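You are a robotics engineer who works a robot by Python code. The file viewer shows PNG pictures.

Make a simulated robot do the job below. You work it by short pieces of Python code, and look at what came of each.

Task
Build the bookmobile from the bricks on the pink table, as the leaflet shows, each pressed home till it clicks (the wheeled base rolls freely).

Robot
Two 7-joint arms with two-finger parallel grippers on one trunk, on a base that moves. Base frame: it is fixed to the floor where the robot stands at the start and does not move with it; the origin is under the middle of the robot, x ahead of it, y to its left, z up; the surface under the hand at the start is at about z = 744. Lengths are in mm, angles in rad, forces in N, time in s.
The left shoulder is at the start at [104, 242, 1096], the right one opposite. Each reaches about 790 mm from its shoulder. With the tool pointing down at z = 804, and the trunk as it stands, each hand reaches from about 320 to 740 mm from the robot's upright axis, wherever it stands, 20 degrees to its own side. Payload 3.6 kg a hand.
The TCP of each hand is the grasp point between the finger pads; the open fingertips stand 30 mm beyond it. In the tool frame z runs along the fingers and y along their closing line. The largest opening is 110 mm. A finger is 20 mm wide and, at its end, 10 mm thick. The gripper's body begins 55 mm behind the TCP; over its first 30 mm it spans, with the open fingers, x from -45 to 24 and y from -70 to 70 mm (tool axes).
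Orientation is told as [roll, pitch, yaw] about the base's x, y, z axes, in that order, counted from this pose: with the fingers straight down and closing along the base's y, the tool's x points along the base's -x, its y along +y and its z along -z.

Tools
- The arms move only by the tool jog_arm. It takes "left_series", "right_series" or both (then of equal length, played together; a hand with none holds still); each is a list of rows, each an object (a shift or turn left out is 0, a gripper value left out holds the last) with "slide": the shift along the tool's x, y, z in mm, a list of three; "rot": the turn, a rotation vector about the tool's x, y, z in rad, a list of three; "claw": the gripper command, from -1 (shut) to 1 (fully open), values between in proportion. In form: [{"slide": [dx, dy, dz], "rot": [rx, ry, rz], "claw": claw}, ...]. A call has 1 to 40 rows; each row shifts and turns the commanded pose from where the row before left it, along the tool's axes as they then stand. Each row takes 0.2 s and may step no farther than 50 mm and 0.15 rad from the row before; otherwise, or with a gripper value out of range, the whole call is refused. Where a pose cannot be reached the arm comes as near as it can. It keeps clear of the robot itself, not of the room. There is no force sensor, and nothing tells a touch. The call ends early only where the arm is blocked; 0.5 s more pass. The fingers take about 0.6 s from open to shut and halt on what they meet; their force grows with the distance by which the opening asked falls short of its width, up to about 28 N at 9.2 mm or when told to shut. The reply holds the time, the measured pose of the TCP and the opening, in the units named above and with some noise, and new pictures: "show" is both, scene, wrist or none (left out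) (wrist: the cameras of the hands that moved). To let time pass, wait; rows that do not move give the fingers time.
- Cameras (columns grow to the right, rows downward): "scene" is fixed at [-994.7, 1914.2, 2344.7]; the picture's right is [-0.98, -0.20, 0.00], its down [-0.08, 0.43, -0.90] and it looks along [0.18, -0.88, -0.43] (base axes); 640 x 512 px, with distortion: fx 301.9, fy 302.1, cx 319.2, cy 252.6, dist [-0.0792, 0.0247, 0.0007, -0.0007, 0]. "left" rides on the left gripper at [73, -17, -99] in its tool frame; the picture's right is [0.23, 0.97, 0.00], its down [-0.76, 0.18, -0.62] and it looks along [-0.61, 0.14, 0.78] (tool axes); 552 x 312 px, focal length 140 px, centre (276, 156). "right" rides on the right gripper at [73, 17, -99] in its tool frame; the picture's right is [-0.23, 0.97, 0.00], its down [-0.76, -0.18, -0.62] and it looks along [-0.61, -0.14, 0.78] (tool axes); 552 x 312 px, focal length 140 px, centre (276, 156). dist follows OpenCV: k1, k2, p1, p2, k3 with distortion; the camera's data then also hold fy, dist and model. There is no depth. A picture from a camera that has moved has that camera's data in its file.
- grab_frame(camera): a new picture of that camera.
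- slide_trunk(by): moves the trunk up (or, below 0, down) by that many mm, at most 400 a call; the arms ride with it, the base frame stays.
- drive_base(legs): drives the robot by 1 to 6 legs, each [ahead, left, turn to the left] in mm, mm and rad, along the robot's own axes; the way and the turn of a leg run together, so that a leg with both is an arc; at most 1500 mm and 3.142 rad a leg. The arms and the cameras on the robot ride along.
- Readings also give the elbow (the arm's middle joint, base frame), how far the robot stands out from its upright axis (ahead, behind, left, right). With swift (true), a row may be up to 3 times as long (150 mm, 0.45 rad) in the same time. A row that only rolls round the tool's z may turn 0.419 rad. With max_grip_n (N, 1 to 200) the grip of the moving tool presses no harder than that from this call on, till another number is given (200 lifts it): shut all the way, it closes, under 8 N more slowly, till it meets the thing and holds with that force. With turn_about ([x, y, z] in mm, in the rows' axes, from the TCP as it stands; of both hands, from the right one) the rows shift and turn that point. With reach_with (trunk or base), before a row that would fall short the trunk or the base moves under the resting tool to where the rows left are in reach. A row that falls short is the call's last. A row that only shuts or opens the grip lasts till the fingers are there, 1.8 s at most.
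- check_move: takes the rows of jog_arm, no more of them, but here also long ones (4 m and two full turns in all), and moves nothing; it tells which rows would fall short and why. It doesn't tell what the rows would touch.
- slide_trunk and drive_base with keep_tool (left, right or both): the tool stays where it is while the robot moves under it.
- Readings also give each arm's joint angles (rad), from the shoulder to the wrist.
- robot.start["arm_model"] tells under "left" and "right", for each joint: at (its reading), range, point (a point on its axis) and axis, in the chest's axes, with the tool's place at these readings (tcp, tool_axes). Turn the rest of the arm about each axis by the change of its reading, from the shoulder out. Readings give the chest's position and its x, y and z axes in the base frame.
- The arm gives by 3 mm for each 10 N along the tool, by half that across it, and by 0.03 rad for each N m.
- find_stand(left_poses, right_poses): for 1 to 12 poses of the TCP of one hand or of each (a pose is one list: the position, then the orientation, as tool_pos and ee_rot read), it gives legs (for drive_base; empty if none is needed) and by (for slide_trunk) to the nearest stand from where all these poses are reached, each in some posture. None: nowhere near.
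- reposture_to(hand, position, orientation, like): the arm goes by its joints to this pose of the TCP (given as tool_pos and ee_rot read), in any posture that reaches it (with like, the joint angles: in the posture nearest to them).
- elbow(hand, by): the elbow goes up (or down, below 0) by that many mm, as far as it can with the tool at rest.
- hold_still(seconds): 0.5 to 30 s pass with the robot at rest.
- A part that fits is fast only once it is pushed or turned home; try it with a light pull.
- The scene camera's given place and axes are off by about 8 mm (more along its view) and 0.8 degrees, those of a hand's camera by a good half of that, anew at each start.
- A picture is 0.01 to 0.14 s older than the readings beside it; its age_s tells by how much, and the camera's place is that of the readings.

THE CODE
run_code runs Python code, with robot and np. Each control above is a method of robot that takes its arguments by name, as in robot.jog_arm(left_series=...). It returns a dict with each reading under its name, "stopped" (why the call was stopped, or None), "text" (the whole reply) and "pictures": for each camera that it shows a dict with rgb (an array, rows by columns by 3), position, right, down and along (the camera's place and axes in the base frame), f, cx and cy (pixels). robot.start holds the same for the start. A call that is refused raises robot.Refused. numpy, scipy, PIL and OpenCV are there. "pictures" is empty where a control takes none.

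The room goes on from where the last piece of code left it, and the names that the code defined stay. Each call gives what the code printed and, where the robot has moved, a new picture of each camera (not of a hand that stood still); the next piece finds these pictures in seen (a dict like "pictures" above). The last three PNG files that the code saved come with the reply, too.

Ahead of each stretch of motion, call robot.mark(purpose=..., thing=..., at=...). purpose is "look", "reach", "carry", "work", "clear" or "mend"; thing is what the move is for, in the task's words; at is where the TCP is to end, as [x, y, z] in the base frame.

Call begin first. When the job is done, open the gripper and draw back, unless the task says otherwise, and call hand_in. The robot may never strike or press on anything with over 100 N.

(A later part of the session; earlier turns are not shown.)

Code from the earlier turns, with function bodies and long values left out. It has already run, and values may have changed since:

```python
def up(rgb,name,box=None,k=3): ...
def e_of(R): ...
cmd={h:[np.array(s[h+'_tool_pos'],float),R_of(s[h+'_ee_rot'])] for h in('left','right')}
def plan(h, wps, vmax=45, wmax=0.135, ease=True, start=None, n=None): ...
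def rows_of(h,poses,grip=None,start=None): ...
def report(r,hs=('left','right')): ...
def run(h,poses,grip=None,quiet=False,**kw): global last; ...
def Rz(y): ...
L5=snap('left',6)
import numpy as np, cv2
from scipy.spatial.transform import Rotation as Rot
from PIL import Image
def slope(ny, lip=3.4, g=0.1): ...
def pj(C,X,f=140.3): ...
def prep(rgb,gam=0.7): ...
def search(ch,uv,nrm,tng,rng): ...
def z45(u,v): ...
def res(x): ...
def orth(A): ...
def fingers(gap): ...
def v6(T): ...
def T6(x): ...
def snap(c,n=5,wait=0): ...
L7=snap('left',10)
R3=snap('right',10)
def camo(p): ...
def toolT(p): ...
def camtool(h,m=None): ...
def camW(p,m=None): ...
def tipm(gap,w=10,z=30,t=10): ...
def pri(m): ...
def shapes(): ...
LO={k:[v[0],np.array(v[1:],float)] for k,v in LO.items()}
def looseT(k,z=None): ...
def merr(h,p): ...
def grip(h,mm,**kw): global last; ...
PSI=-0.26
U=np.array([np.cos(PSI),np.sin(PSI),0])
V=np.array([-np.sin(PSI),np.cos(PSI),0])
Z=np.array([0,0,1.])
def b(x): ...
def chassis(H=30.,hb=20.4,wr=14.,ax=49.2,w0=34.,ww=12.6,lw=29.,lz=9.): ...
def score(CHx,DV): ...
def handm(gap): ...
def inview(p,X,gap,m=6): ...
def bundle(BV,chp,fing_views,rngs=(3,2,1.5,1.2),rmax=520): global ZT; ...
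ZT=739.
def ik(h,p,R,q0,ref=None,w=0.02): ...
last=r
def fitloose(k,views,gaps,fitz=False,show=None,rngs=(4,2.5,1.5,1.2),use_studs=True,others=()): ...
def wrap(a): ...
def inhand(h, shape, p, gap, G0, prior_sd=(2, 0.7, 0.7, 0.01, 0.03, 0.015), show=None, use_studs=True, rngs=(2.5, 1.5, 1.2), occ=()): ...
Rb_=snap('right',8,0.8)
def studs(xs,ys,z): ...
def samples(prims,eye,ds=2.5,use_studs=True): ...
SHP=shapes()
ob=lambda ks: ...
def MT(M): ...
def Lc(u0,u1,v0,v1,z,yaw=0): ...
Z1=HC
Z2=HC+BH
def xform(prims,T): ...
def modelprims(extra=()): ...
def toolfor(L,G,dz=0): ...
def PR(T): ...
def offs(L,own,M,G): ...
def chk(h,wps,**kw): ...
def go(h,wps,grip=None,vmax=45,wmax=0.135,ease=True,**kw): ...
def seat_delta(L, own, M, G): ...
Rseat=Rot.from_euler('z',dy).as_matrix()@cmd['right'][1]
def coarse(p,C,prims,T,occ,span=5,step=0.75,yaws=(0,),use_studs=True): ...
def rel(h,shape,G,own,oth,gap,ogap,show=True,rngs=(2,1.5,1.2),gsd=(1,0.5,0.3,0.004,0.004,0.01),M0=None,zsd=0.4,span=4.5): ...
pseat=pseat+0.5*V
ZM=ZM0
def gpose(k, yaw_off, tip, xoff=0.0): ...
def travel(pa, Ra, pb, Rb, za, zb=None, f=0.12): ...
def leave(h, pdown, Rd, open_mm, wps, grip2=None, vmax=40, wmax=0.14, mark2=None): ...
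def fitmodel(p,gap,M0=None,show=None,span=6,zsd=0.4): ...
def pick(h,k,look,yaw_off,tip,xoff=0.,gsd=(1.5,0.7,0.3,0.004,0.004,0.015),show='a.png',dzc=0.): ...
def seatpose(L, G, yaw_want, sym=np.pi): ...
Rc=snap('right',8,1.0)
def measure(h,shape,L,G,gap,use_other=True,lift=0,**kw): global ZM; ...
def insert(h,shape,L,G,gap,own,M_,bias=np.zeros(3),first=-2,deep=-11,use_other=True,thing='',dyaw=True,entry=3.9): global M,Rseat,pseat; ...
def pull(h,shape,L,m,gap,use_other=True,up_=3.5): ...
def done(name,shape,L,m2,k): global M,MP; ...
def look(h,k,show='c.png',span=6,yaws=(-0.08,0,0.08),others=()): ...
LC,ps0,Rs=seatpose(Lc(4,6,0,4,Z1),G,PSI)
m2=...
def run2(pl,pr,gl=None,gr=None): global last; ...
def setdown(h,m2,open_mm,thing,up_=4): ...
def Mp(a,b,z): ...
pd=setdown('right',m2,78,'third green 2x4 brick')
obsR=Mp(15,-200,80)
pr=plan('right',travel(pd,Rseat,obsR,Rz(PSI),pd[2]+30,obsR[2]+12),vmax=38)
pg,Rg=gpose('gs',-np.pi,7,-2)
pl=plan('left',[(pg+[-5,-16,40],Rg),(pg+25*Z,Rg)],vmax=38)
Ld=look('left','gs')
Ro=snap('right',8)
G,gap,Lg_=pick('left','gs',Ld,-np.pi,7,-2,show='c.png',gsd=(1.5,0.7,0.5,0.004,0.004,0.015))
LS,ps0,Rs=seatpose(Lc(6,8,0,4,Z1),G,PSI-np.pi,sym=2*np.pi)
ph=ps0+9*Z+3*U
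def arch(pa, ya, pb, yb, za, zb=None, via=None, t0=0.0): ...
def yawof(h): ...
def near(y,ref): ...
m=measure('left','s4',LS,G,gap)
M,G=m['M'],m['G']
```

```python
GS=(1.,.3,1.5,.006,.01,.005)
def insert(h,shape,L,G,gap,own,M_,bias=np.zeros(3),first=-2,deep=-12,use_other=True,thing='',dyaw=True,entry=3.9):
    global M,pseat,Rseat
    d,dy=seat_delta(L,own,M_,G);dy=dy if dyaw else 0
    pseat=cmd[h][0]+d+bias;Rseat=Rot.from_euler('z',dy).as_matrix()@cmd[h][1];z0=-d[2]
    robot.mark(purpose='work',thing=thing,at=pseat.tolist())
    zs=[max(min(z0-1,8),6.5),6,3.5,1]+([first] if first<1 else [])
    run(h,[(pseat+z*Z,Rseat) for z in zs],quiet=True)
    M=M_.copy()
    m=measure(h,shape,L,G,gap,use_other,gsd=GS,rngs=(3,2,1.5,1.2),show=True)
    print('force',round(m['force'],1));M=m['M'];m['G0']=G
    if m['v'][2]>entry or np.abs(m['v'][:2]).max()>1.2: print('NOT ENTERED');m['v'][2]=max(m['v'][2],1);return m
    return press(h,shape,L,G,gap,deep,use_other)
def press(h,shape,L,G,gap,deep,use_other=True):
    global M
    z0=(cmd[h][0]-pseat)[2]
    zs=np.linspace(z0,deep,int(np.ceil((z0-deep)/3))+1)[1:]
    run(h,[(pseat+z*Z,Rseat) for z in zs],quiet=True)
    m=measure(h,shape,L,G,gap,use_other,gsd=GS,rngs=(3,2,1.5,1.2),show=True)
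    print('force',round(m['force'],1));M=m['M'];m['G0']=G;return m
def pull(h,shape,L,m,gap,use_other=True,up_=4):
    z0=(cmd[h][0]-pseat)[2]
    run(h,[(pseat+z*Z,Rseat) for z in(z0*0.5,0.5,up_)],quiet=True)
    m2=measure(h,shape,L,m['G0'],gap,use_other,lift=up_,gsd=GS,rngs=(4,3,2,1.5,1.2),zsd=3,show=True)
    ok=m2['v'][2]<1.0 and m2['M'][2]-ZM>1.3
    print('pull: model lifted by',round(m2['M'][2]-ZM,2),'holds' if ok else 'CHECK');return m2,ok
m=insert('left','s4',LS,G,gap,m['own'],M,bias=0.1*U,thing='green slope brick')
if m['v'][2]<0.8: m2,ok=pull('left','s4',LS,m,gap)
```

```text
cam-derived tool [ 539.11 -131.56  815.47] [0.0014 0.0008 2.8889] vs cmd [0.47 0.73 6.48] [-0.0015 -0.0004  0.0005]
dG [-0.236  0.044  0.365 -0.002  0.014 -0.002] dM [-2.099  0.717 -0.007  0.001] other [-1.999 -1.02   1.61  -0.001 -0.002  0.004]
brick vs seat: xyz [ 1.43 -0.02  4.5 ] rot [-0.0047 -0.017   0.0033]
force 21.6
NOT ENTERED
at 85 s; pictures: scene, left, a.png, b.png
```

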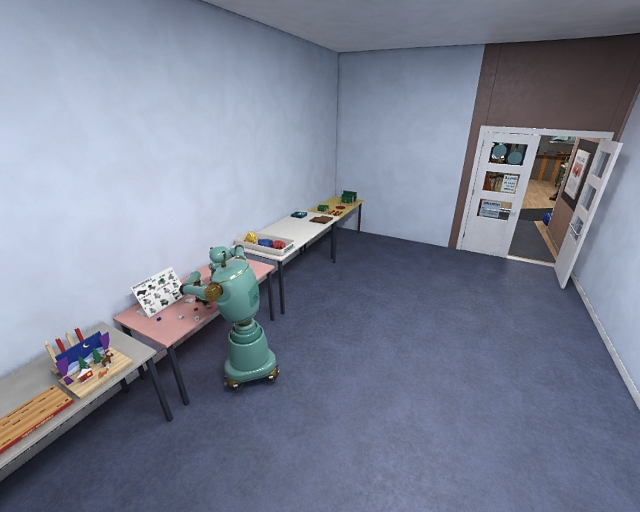

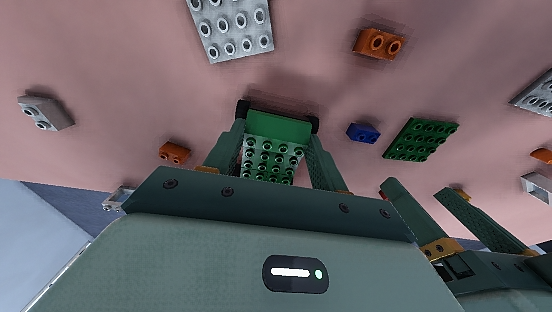

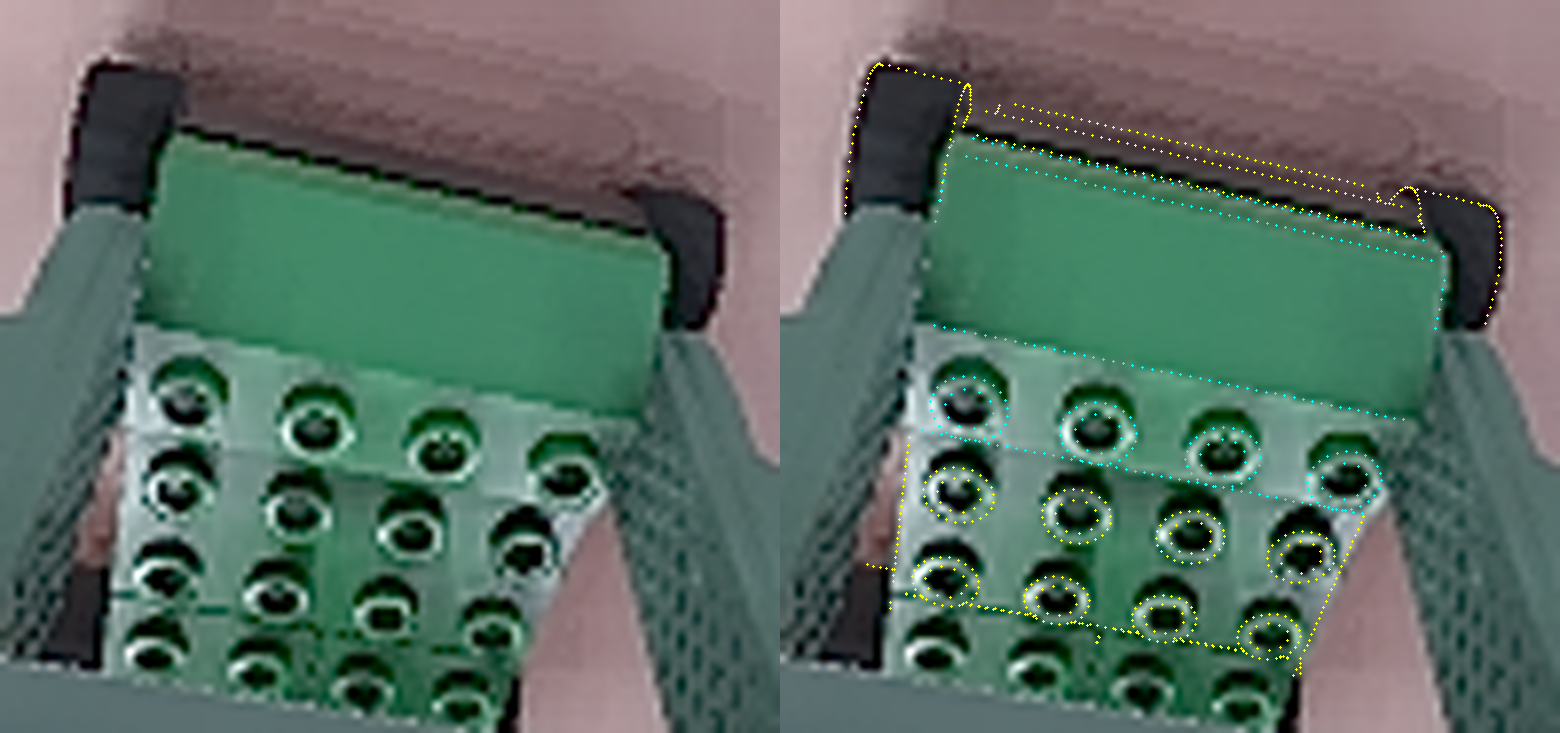

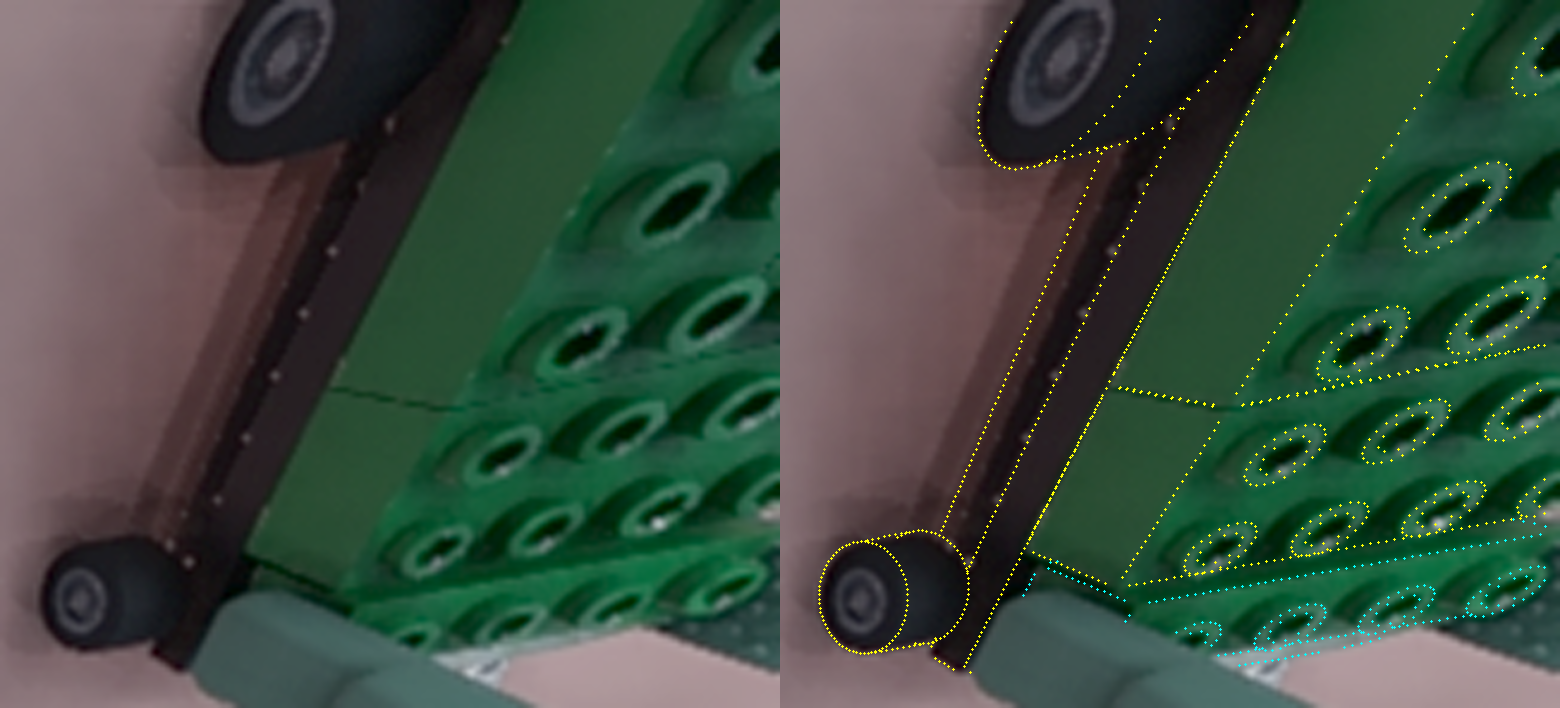

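```python
def align(h,shape,L,G,gap,m,bias=np.zeros(3),dz=6.2,use_other=True,thing='',purpose='carry',dyaw=True):
    # bring the held brick over its seat, dz above it, and measure again
    global M,pseat,Rseat
    d,dy=seat_delta(L,m['own'],m['M'],m['G']);dy=dy if dyaw else 0
    pseat=cmd[h][0]+d+bias;Rseat=Rot.from_euler('z',dy).as_matrix()@cmd[h][1]
    robot.mark(purpose=purpose,thing=thing,at=(pseat+dz*Z).tolist())
    zm=max(dz,0.5*(dz-d[2]))
    run(h,[(0.3*np.r_[cmd[h][0][:2],pseat[2]]+0.7*pseat+zm*Z,Rseat),(pseat+dz*Z,Rseat)],quiet=True);M=m['M'].copy()
    m=measure(h,shape,L,G,gap,use_other,gsd=(.5,.3,.4,.004,.004,.005));M=m['M'];return m
robot.mark(purpose='mend',thing='green slope brick',at=(pseat+6.2*Z).tolist())
p_old=pseat.copy();pseat=pseat-1.6*U
run('left',[(p_old+3*Z,Rseat),(p_old+6.2*Z,Rseat),(pseat+6.2*Z,Rseat)],quiet=True)
m=measure('left','s4',LS,G,gap,gsd=(.5,.3,.4,.004,.004,.005));M=m['M']
```

```text
cam-derived tool [ 537.65 -131.31  818.44] [-0.0005  0.0007  2.888 ] vs cmd [0.55 0.57 1.25] [ 0.0003 -0.0008 -0.0005]
dG [ 0.212 -0.009 -0.229  0.001  0.002 -0.001] dM [ 0.452  0.083  0.082 -0.001] other [-0.607 -1.347  1.739 -0.001 -0.001  0.003]
brick vs seat: xyz [-0.11 -0.13  7.98] rot [-0.0004 -0.0056  0.0032]
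at 86 s; pictures: scene, left, a.png, b.png
```

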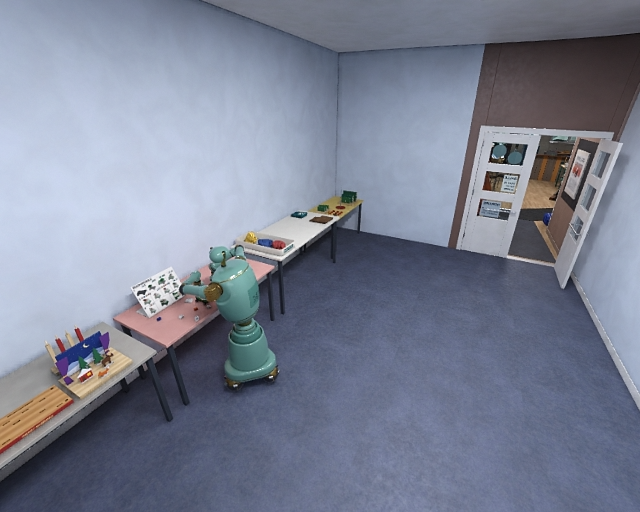

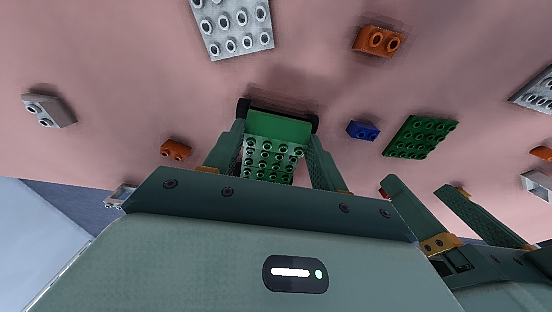

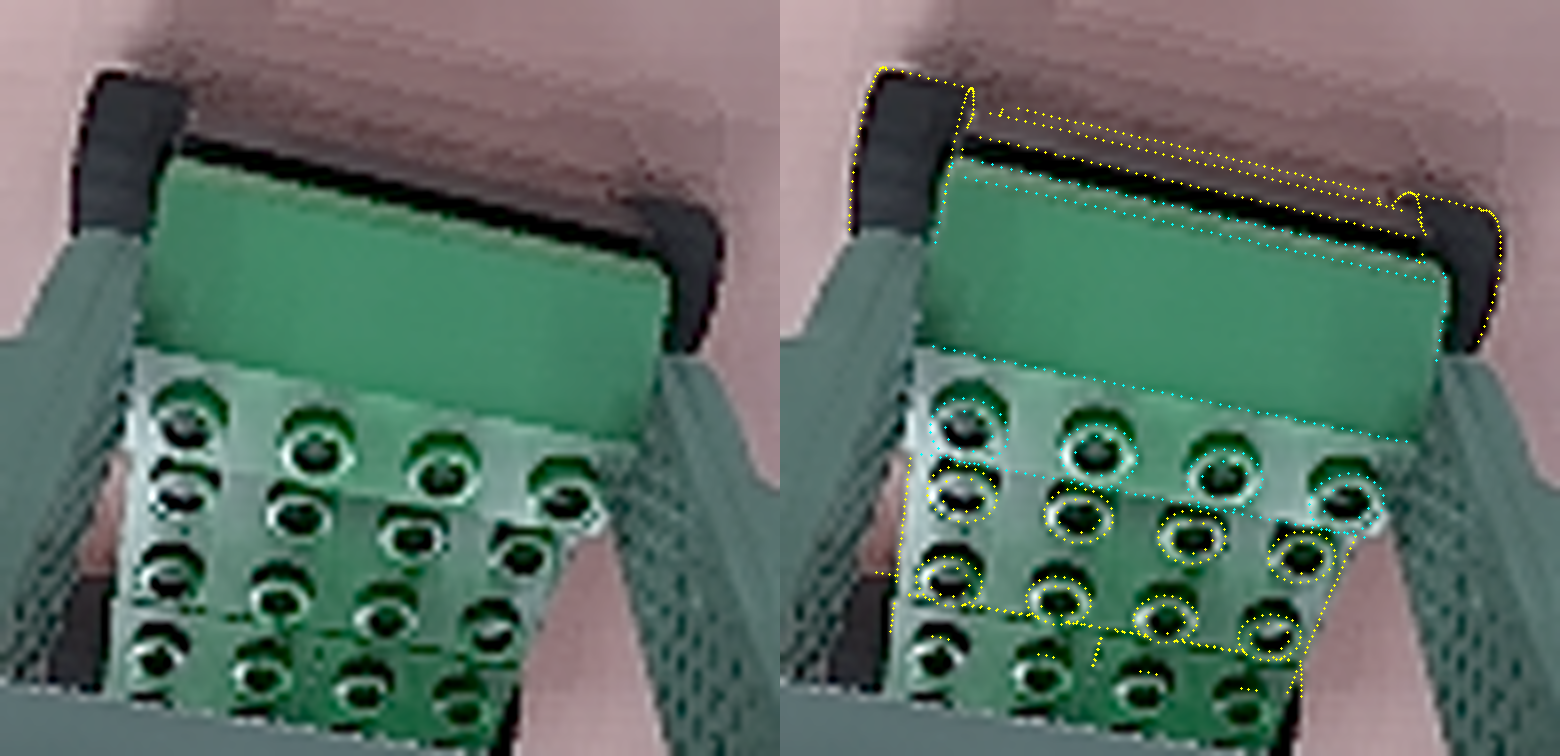

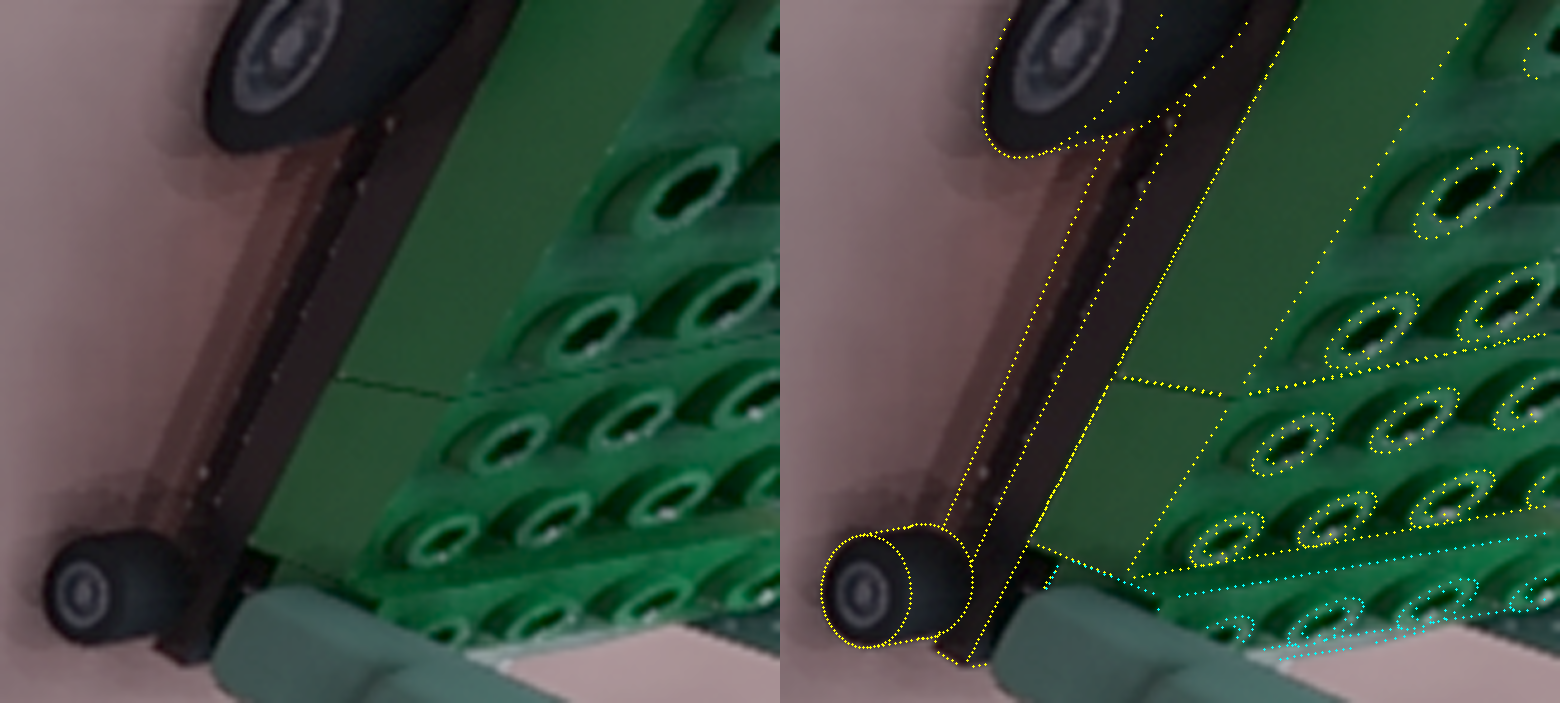

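```python
m=insert('left','s4',LS,m['G'],gap,m['own'],M,bias=-0.4*U+0.0*V,thing='green slope brick',dyaw=False)
if m['v'][2]<0.8: m2,ok=pull('left','s4',LS,m,gap)
```

```text
cam-derived tool [ 536.13 -132.21  814.25] [-0.0002  0.0047  2.8862] vs cmd [-0.72 -0.54  7.05] [-0.001  -0.0046 -0.0022]
dG [-0.607 -0.046  0.874 -0.002  0.012 -0.001] dM [-2.674 -0.62   0.041  0.002] other [-2.189 -1.258  2.054 -0.001 -0.003  0.001]
brick vs seat: xyz [ 0.72 -0.19  2.97] rot [-0.0026 -0.0213  0.0006]
force 23.5
 cam-derived tool [ 536.68 -132.42  811.  ] [-0.0005  0.0041  2.8856] vs cmd [-0.17 -0.75 13.79] [-0.0006 -0.0041 -0.0028]
dG [-0.143 -0.036  0.094  0.     0.011 -0.001] dM [ 1.538 -0.492  0.21   0.002] other [-0.457 -1.522  1.512 -0.    -0.001  0.003]
brick vs seat: xyz [ 0.12 -0.26  0.32] rot [-0.     -0.0196 -0.0027]
force 46.0
 cam-derived tool [ 537.06 -131.66  812.43] [0.0016 0.0013 2.8871] vs cmd [ 0.21  0.01 -0.78] [-0.0019 -0.0009 -0.0013]
dG [ 0.03  -0.073 -0.229  0.001  0.01  -0.   ] dM [ 0.468  0.699 -1.96  -0.002] other [-0.817 -2.12  -0.069  0.001 -0.001  0.005]
brick vs seat: xyz [ 0.08 -0.17  0.25] rot [-0.0017 -0.0164  0.0001]
pull: model lifted by 2.04 holds
at 89 s; pictures: scene, left, a.png, b.png
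```

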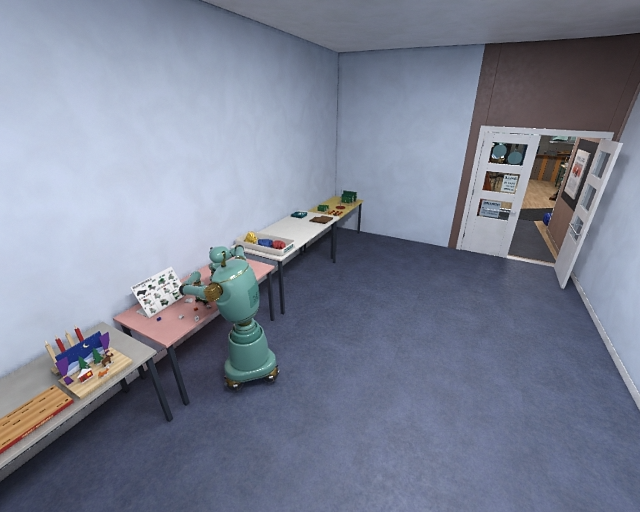

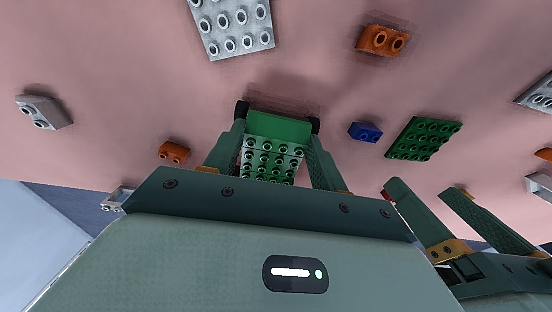

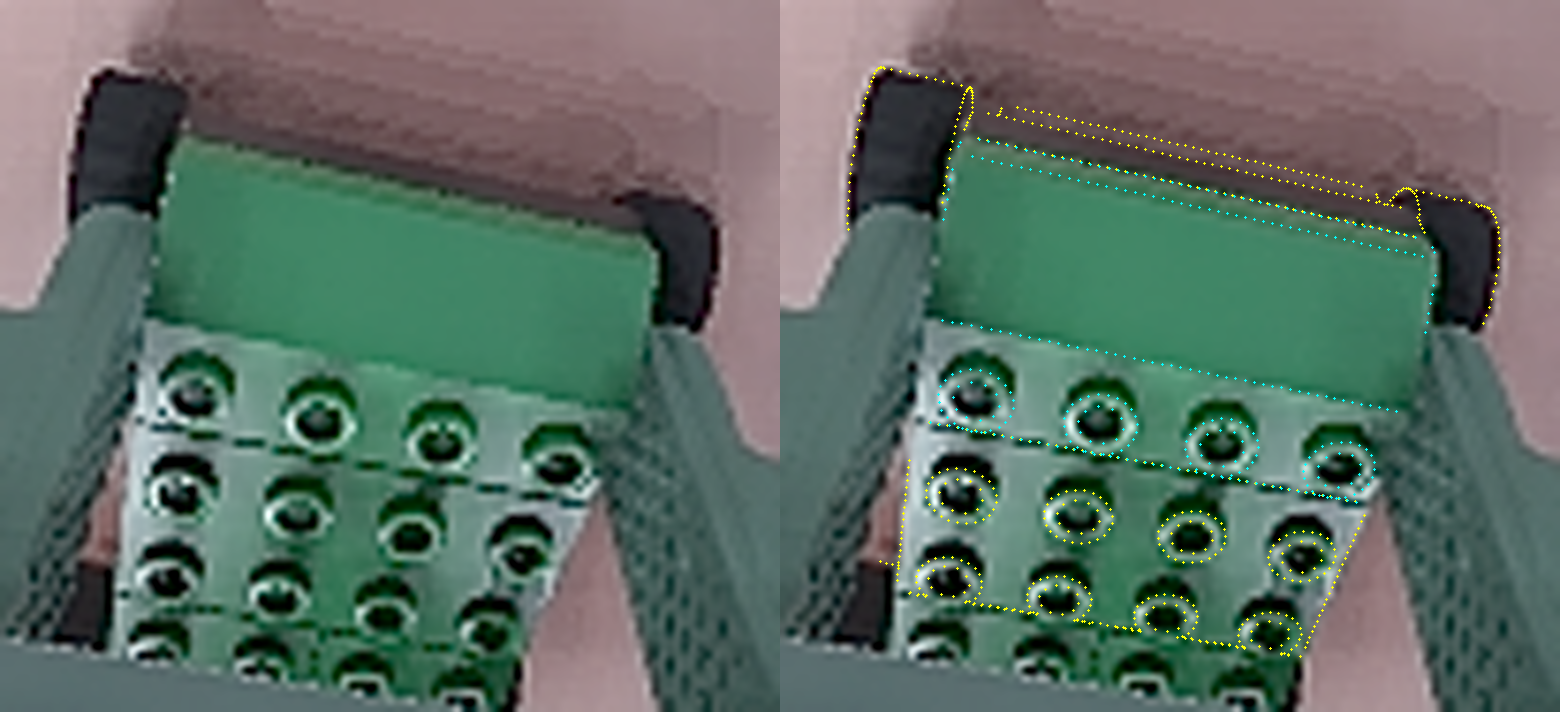

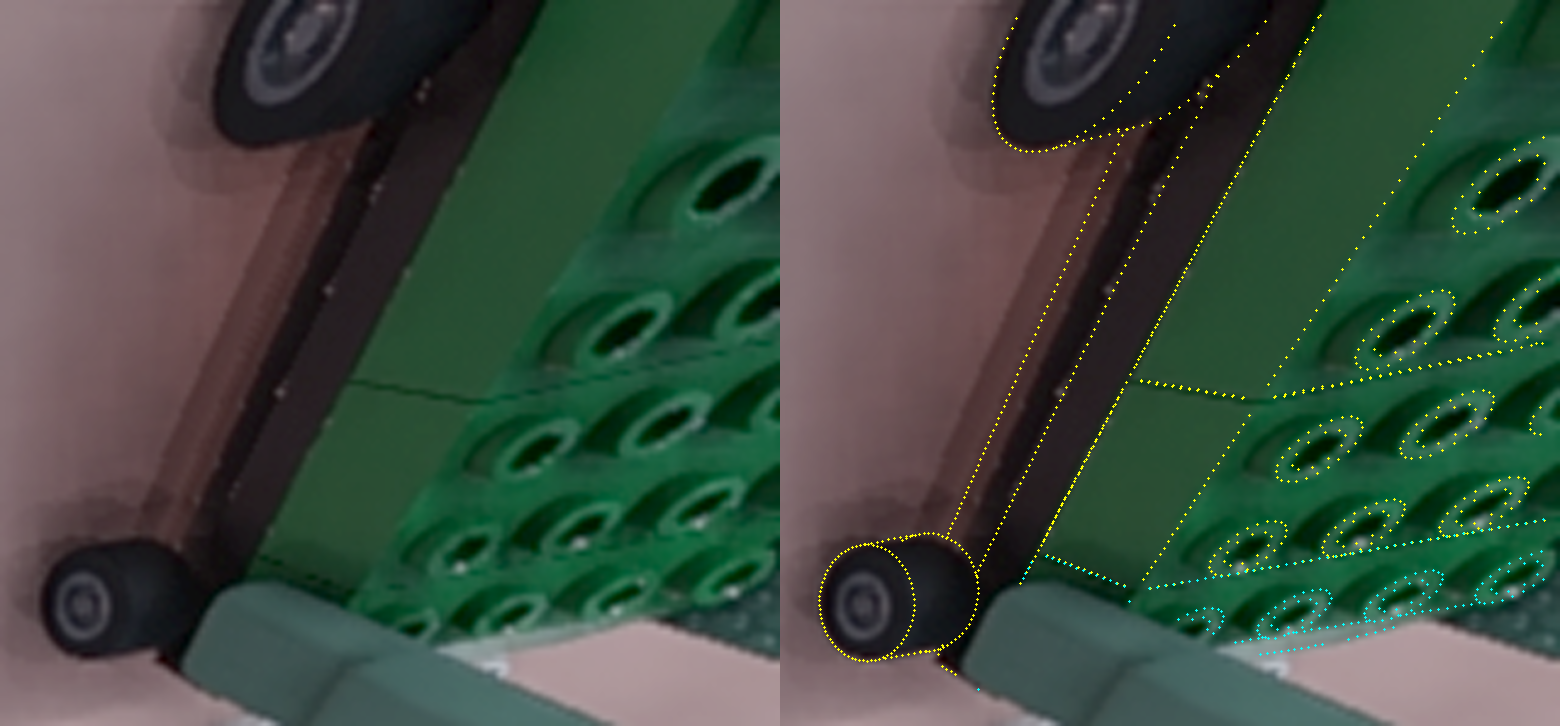

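```python
done('S','s4',LS,m2,'gs')
pd=setdown('left',m2,78,'green slope brick')
print(LO['win1'])
yw=near(LO['win1'][1][2]-np.pi,-1.7)
pg,Rg=gpose('win1',-np.pi,14)
robot.mark(purpose='reach',thing='side window',at=pg.tolist())
wps=arch(pd,near(yawof('left'),-3.4),pg+42*Z,yw,pd[2]+32,pg[2]+54)
poses=plan('left',wps,40,0.14);t=robot.check_move(left_series=rows_of('left',poses))['text'];assert 'every row' in t,t
r=run('left',poses,{4:40})
Ld=look('left','win1')
up(Ld['rgb'],'a.png',(225,80,325,170),12)
Ro=snap('right',8);fitmodel(Ro,78,show='b.png');
```

```text
['win', array([402.6636, 144.7515,   1.27  ])]
left [403.6, 146.5, 828.4] [0.005, 0.001, -1.875] gap 40.6 err [0.9 1.7 0.3] [-0.001 -0.005 -0.003]
 cam-derived tool [402.89 146.03 827.51] [ 0.0073 -0.0011 -1.874 ] vs cmd [ 0.22  1.28 -0.55] [-0.0032 -0.0067 -0.0024]
fit [405.442, 145.194, 1.313, 742.06] 
 sd [0.176, 0.265, 0.017, 0.01] 
 n,med [(156, 0.33)]
model [ 494.049 -118.706  741.382   -0.255]
at 93 s; pictures: scene, left, c.png, a.png, b.png
```

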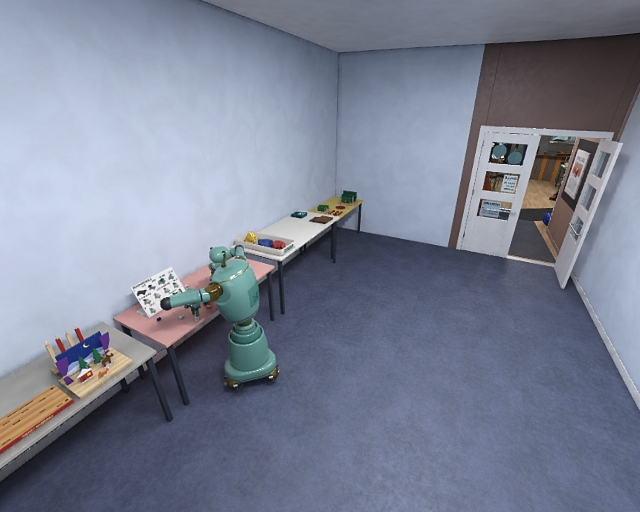

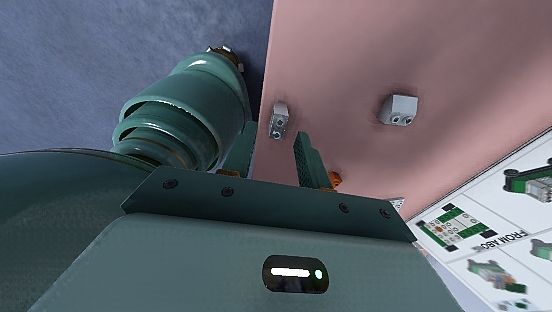

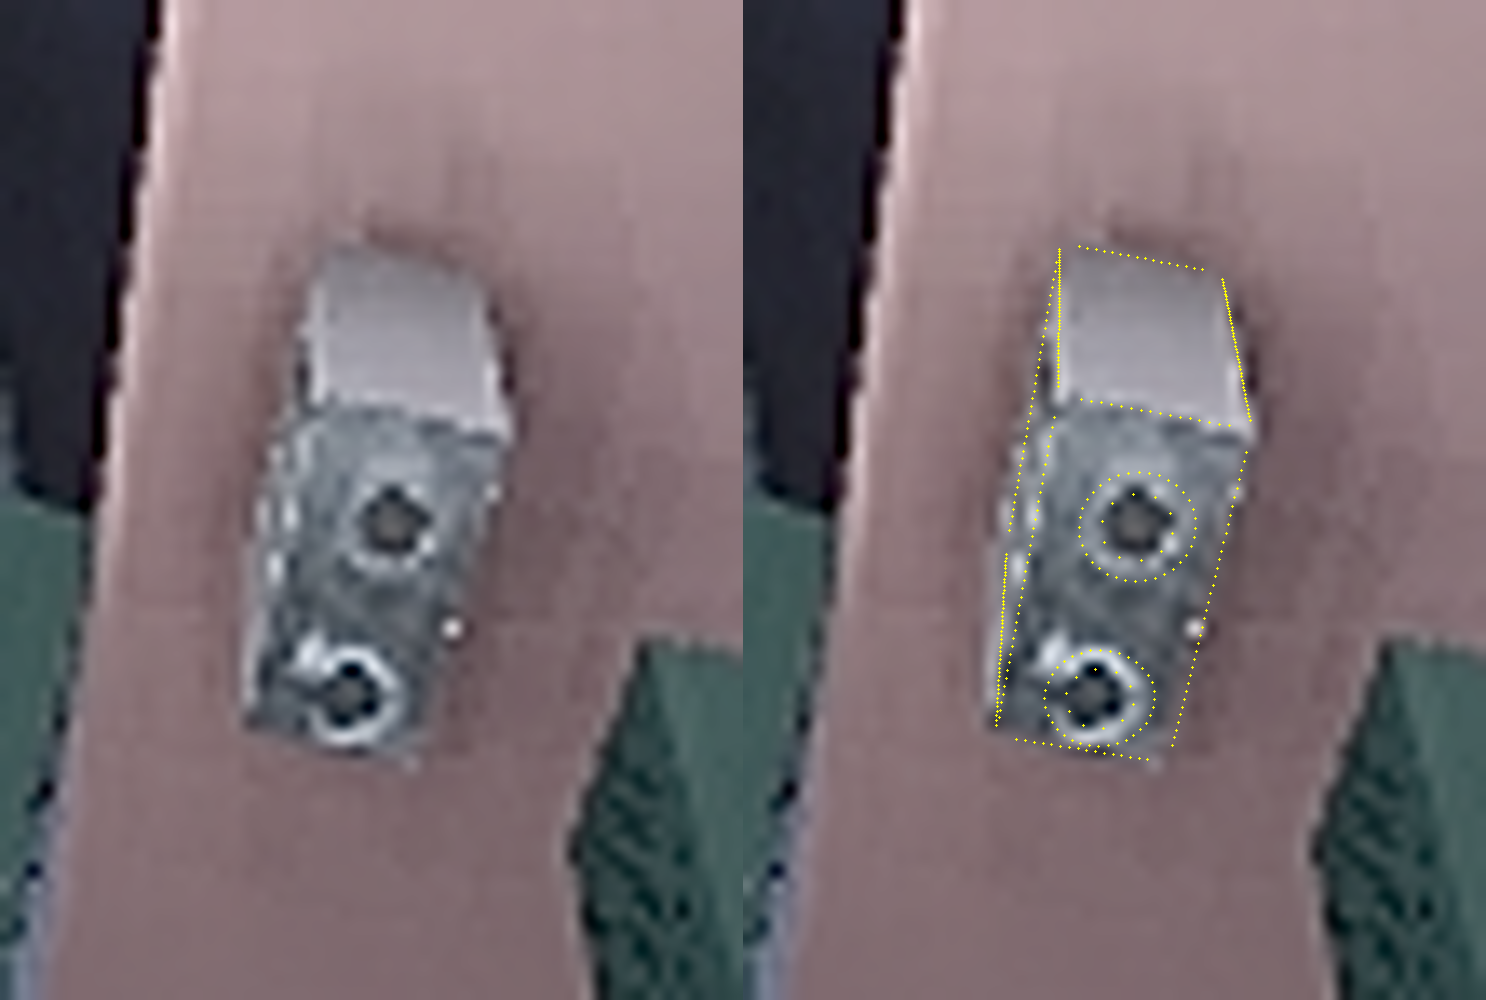

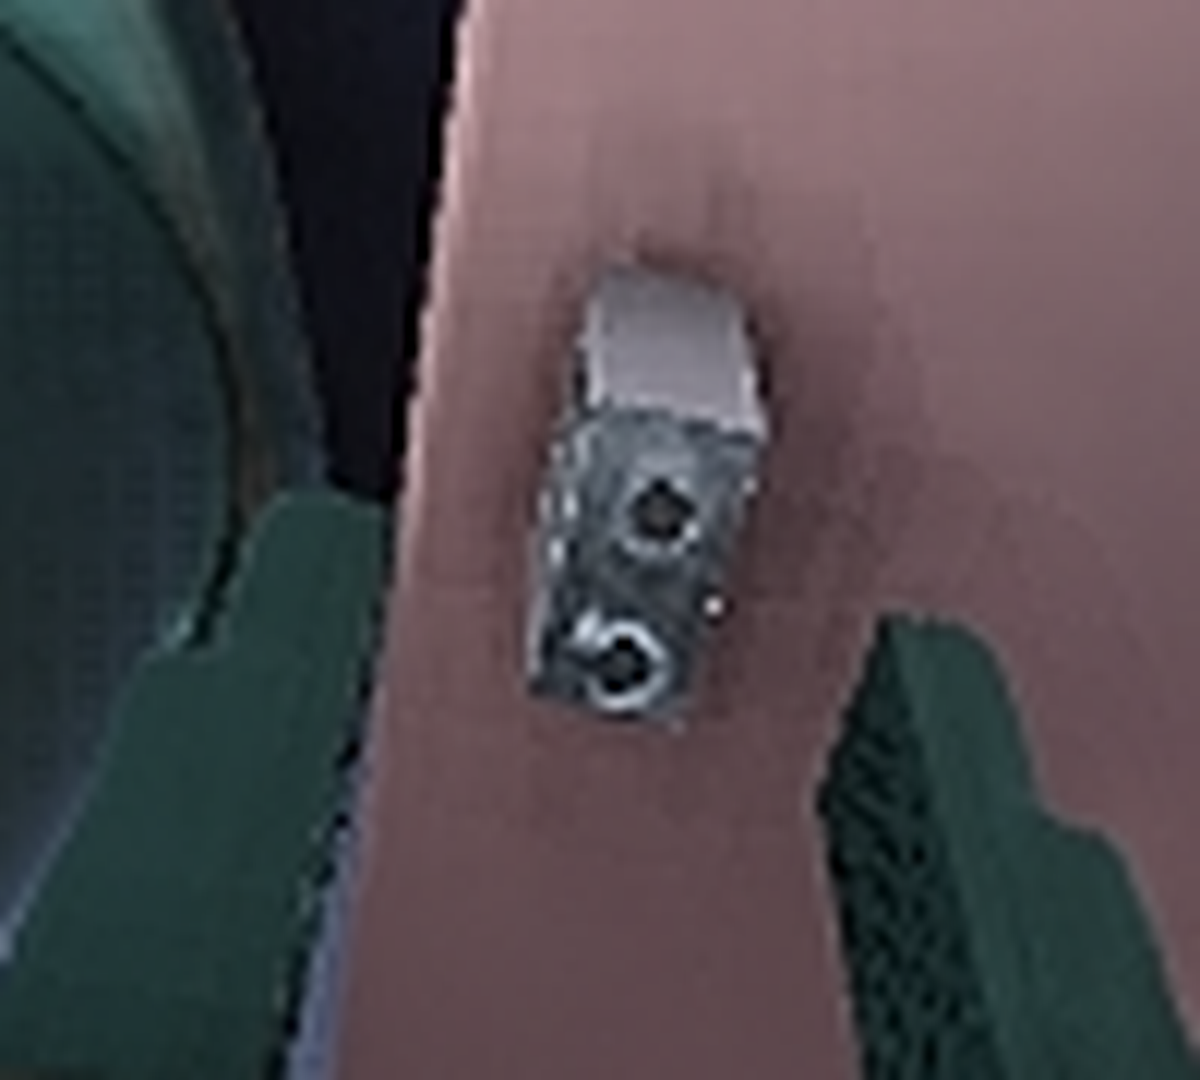

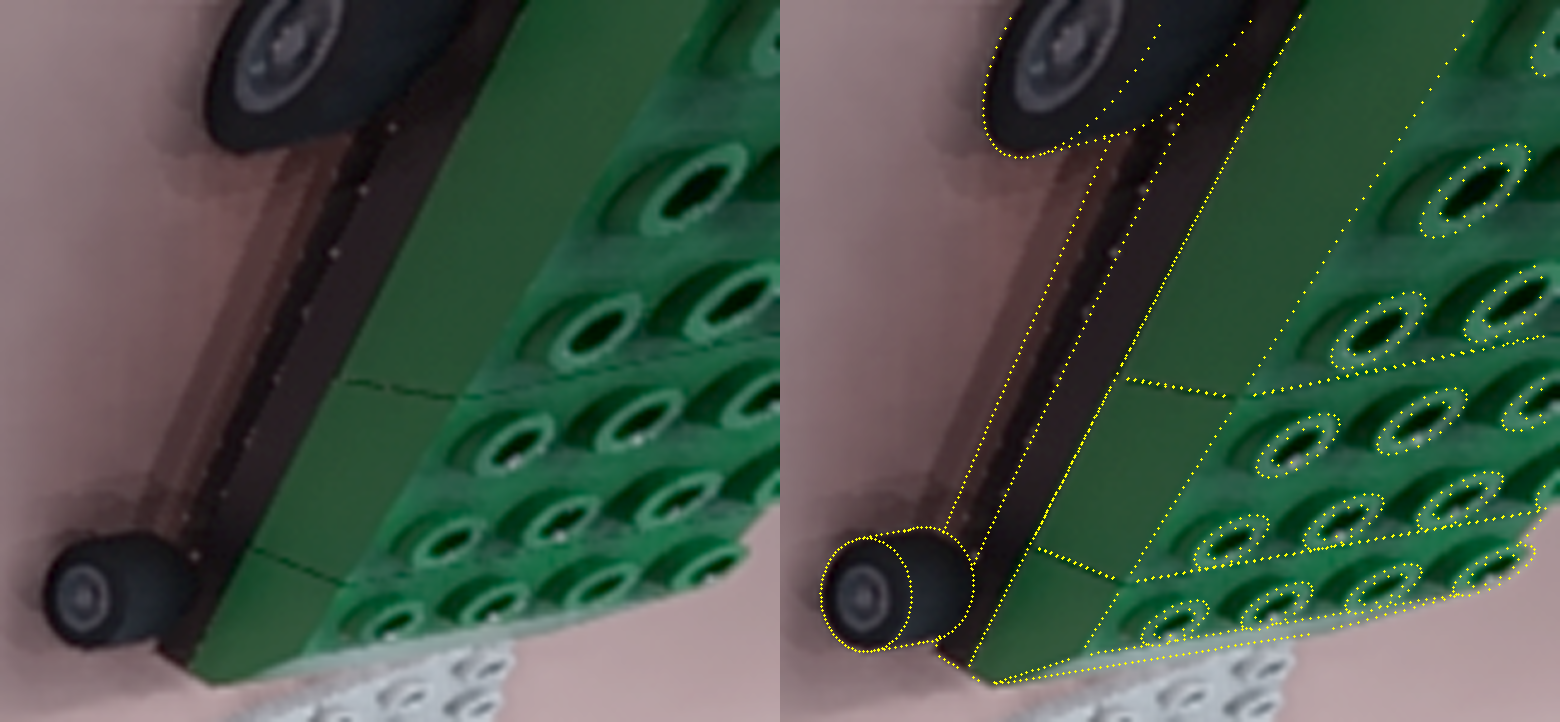

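```python
def crop_at(p,X,w=45,k=8):
    u,v=pj(camW(p),X)[0];u=int(np.clip(u,w,552-w));v=int(np.clip(v,w,312-w))
    return cv2.resize(p['rgb'][v-w:v+w,u-w:u+w],None,fx=k,fy=k,interpolation=cv2.INTER_CUBIC)[::-1,::-1]
c1=looseT('win1')[:3,3]+19*Z;c2=looseT('win2')[:3,3]+19*Z;c3=looseT('scr')[:3,3]+19*Z
Image.fromarray(np.hstack([crop_at(L5,c1,35,7),crop_at(L7,c1,35,7),crop_at(Ro,c3,35*1,7)])).save('a.png')
Image.fromarray(np.hstack([crop_at(Rb_,c2,35,7),crop_at(R3,c3,35,7),crop_at(Rc,c3,35,7)])).save('b.png')
print(LO['win2'],LO['scr'])
```

```text
['win', array([ 771.7041, -274.6625,    1.4211])] ['scr', array([ 409.5321, -586.4033,   -0.6543])]
at 93 s; pictures: a.png, b.png
```

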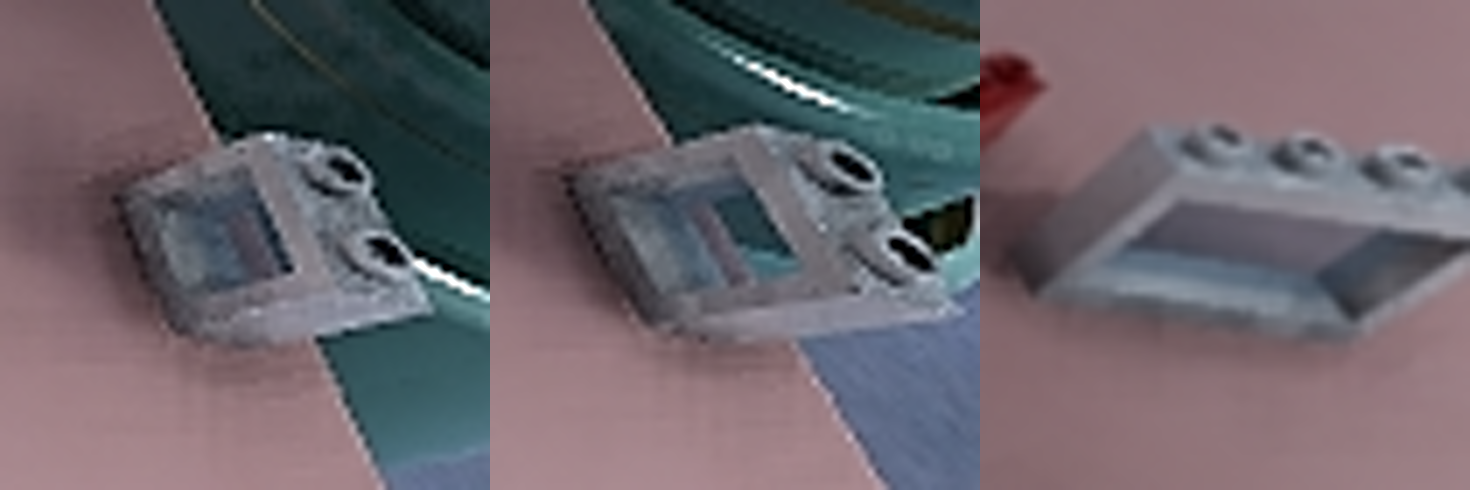

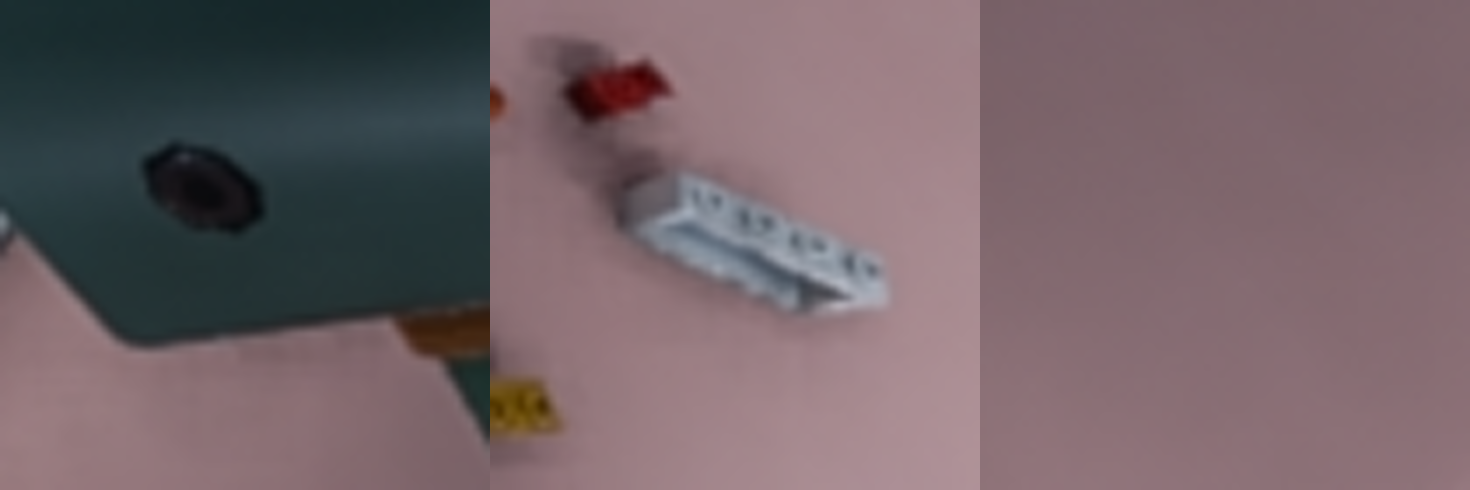

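```python
robot.mark(purpose='reach',thing='side window',at=gpose('win1',-np.pi,14,3.5)[0].tolist())
G,gap,Lg_=pick('left','win1',Ld,-np.pi,14,3.5,show='c.png',gsd=(1.5,0.4,0.4,0.004,0.004,0.008))
M[:2]=[494.5,-121.0]
LW1,ps0,Rs=seatpose(Lc(4,6,3,4,Z2),G,PSI)
ph=ps0+9*Z
robot.mark(purpose='carry',thing='side window',at=ph.tolist())
r=go('left',arch(cmd['left'][0],yawof('left'),ph,e_of(Rs)[2],ph[2]-12,ph[2]+14,via=(15,8)),vmax=38,wmax=0.14)
m=measure('left','win',LW1,G,gap,gsd=(.7,.3,.4,.004,.006,.006));M,G=m['M'],m['G']
```

```text
left [407.0, 148.1, 785.3] [-0.001, 0.002, -1.831] gap 15.0 err [ 0.8  0.5 -0.8] [ 0.002  0.    -0.002]
 cam-derived tool [406.8  146.84 785.06] [-0.0013  0.0002 -1.8314] vs cmd [ 0.64 -0.78 -1.  ] [ 0.0005  0.0012 -0.0026]
fit [-0.801, -0.107, 0.024, -0.0, -0.0, -0.001] 
 sd [0.319, 0.214, 0.377, 0.004, 0.004, 0.008] 
 n,med [(93, 0.3)]
in hand [-3.53 -0.1  43.03]
left [512.4, -99.4, 846.1] [-0.002, -0.001, -0.255] gap 15.0 err [-0.2  1.3  1.1] [-0.002 -0.    -0.002]
 cam-derived tool [ 513.94 -102.91  844.82] [-0.0039 -0.0011 -0.2555] vs cmd [ 1.31 -2.2  -0.21] [-0.0041 -0.0001 -0.0023]
dG [ 0.055  0.038 -0.082  0.    -0.    -0.001] dM [ 0.957 -1.84   0.43   0.003] other [ 1.251 -4.244  0.898 -0.     0.     0.005]
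brick vs seat: xyz [-0.52  0.39  8.45] rot [ 0.0025  0.0016 -0.0045]
at 99 s; pictures: scene, left, c.png, a.png, b.png
```

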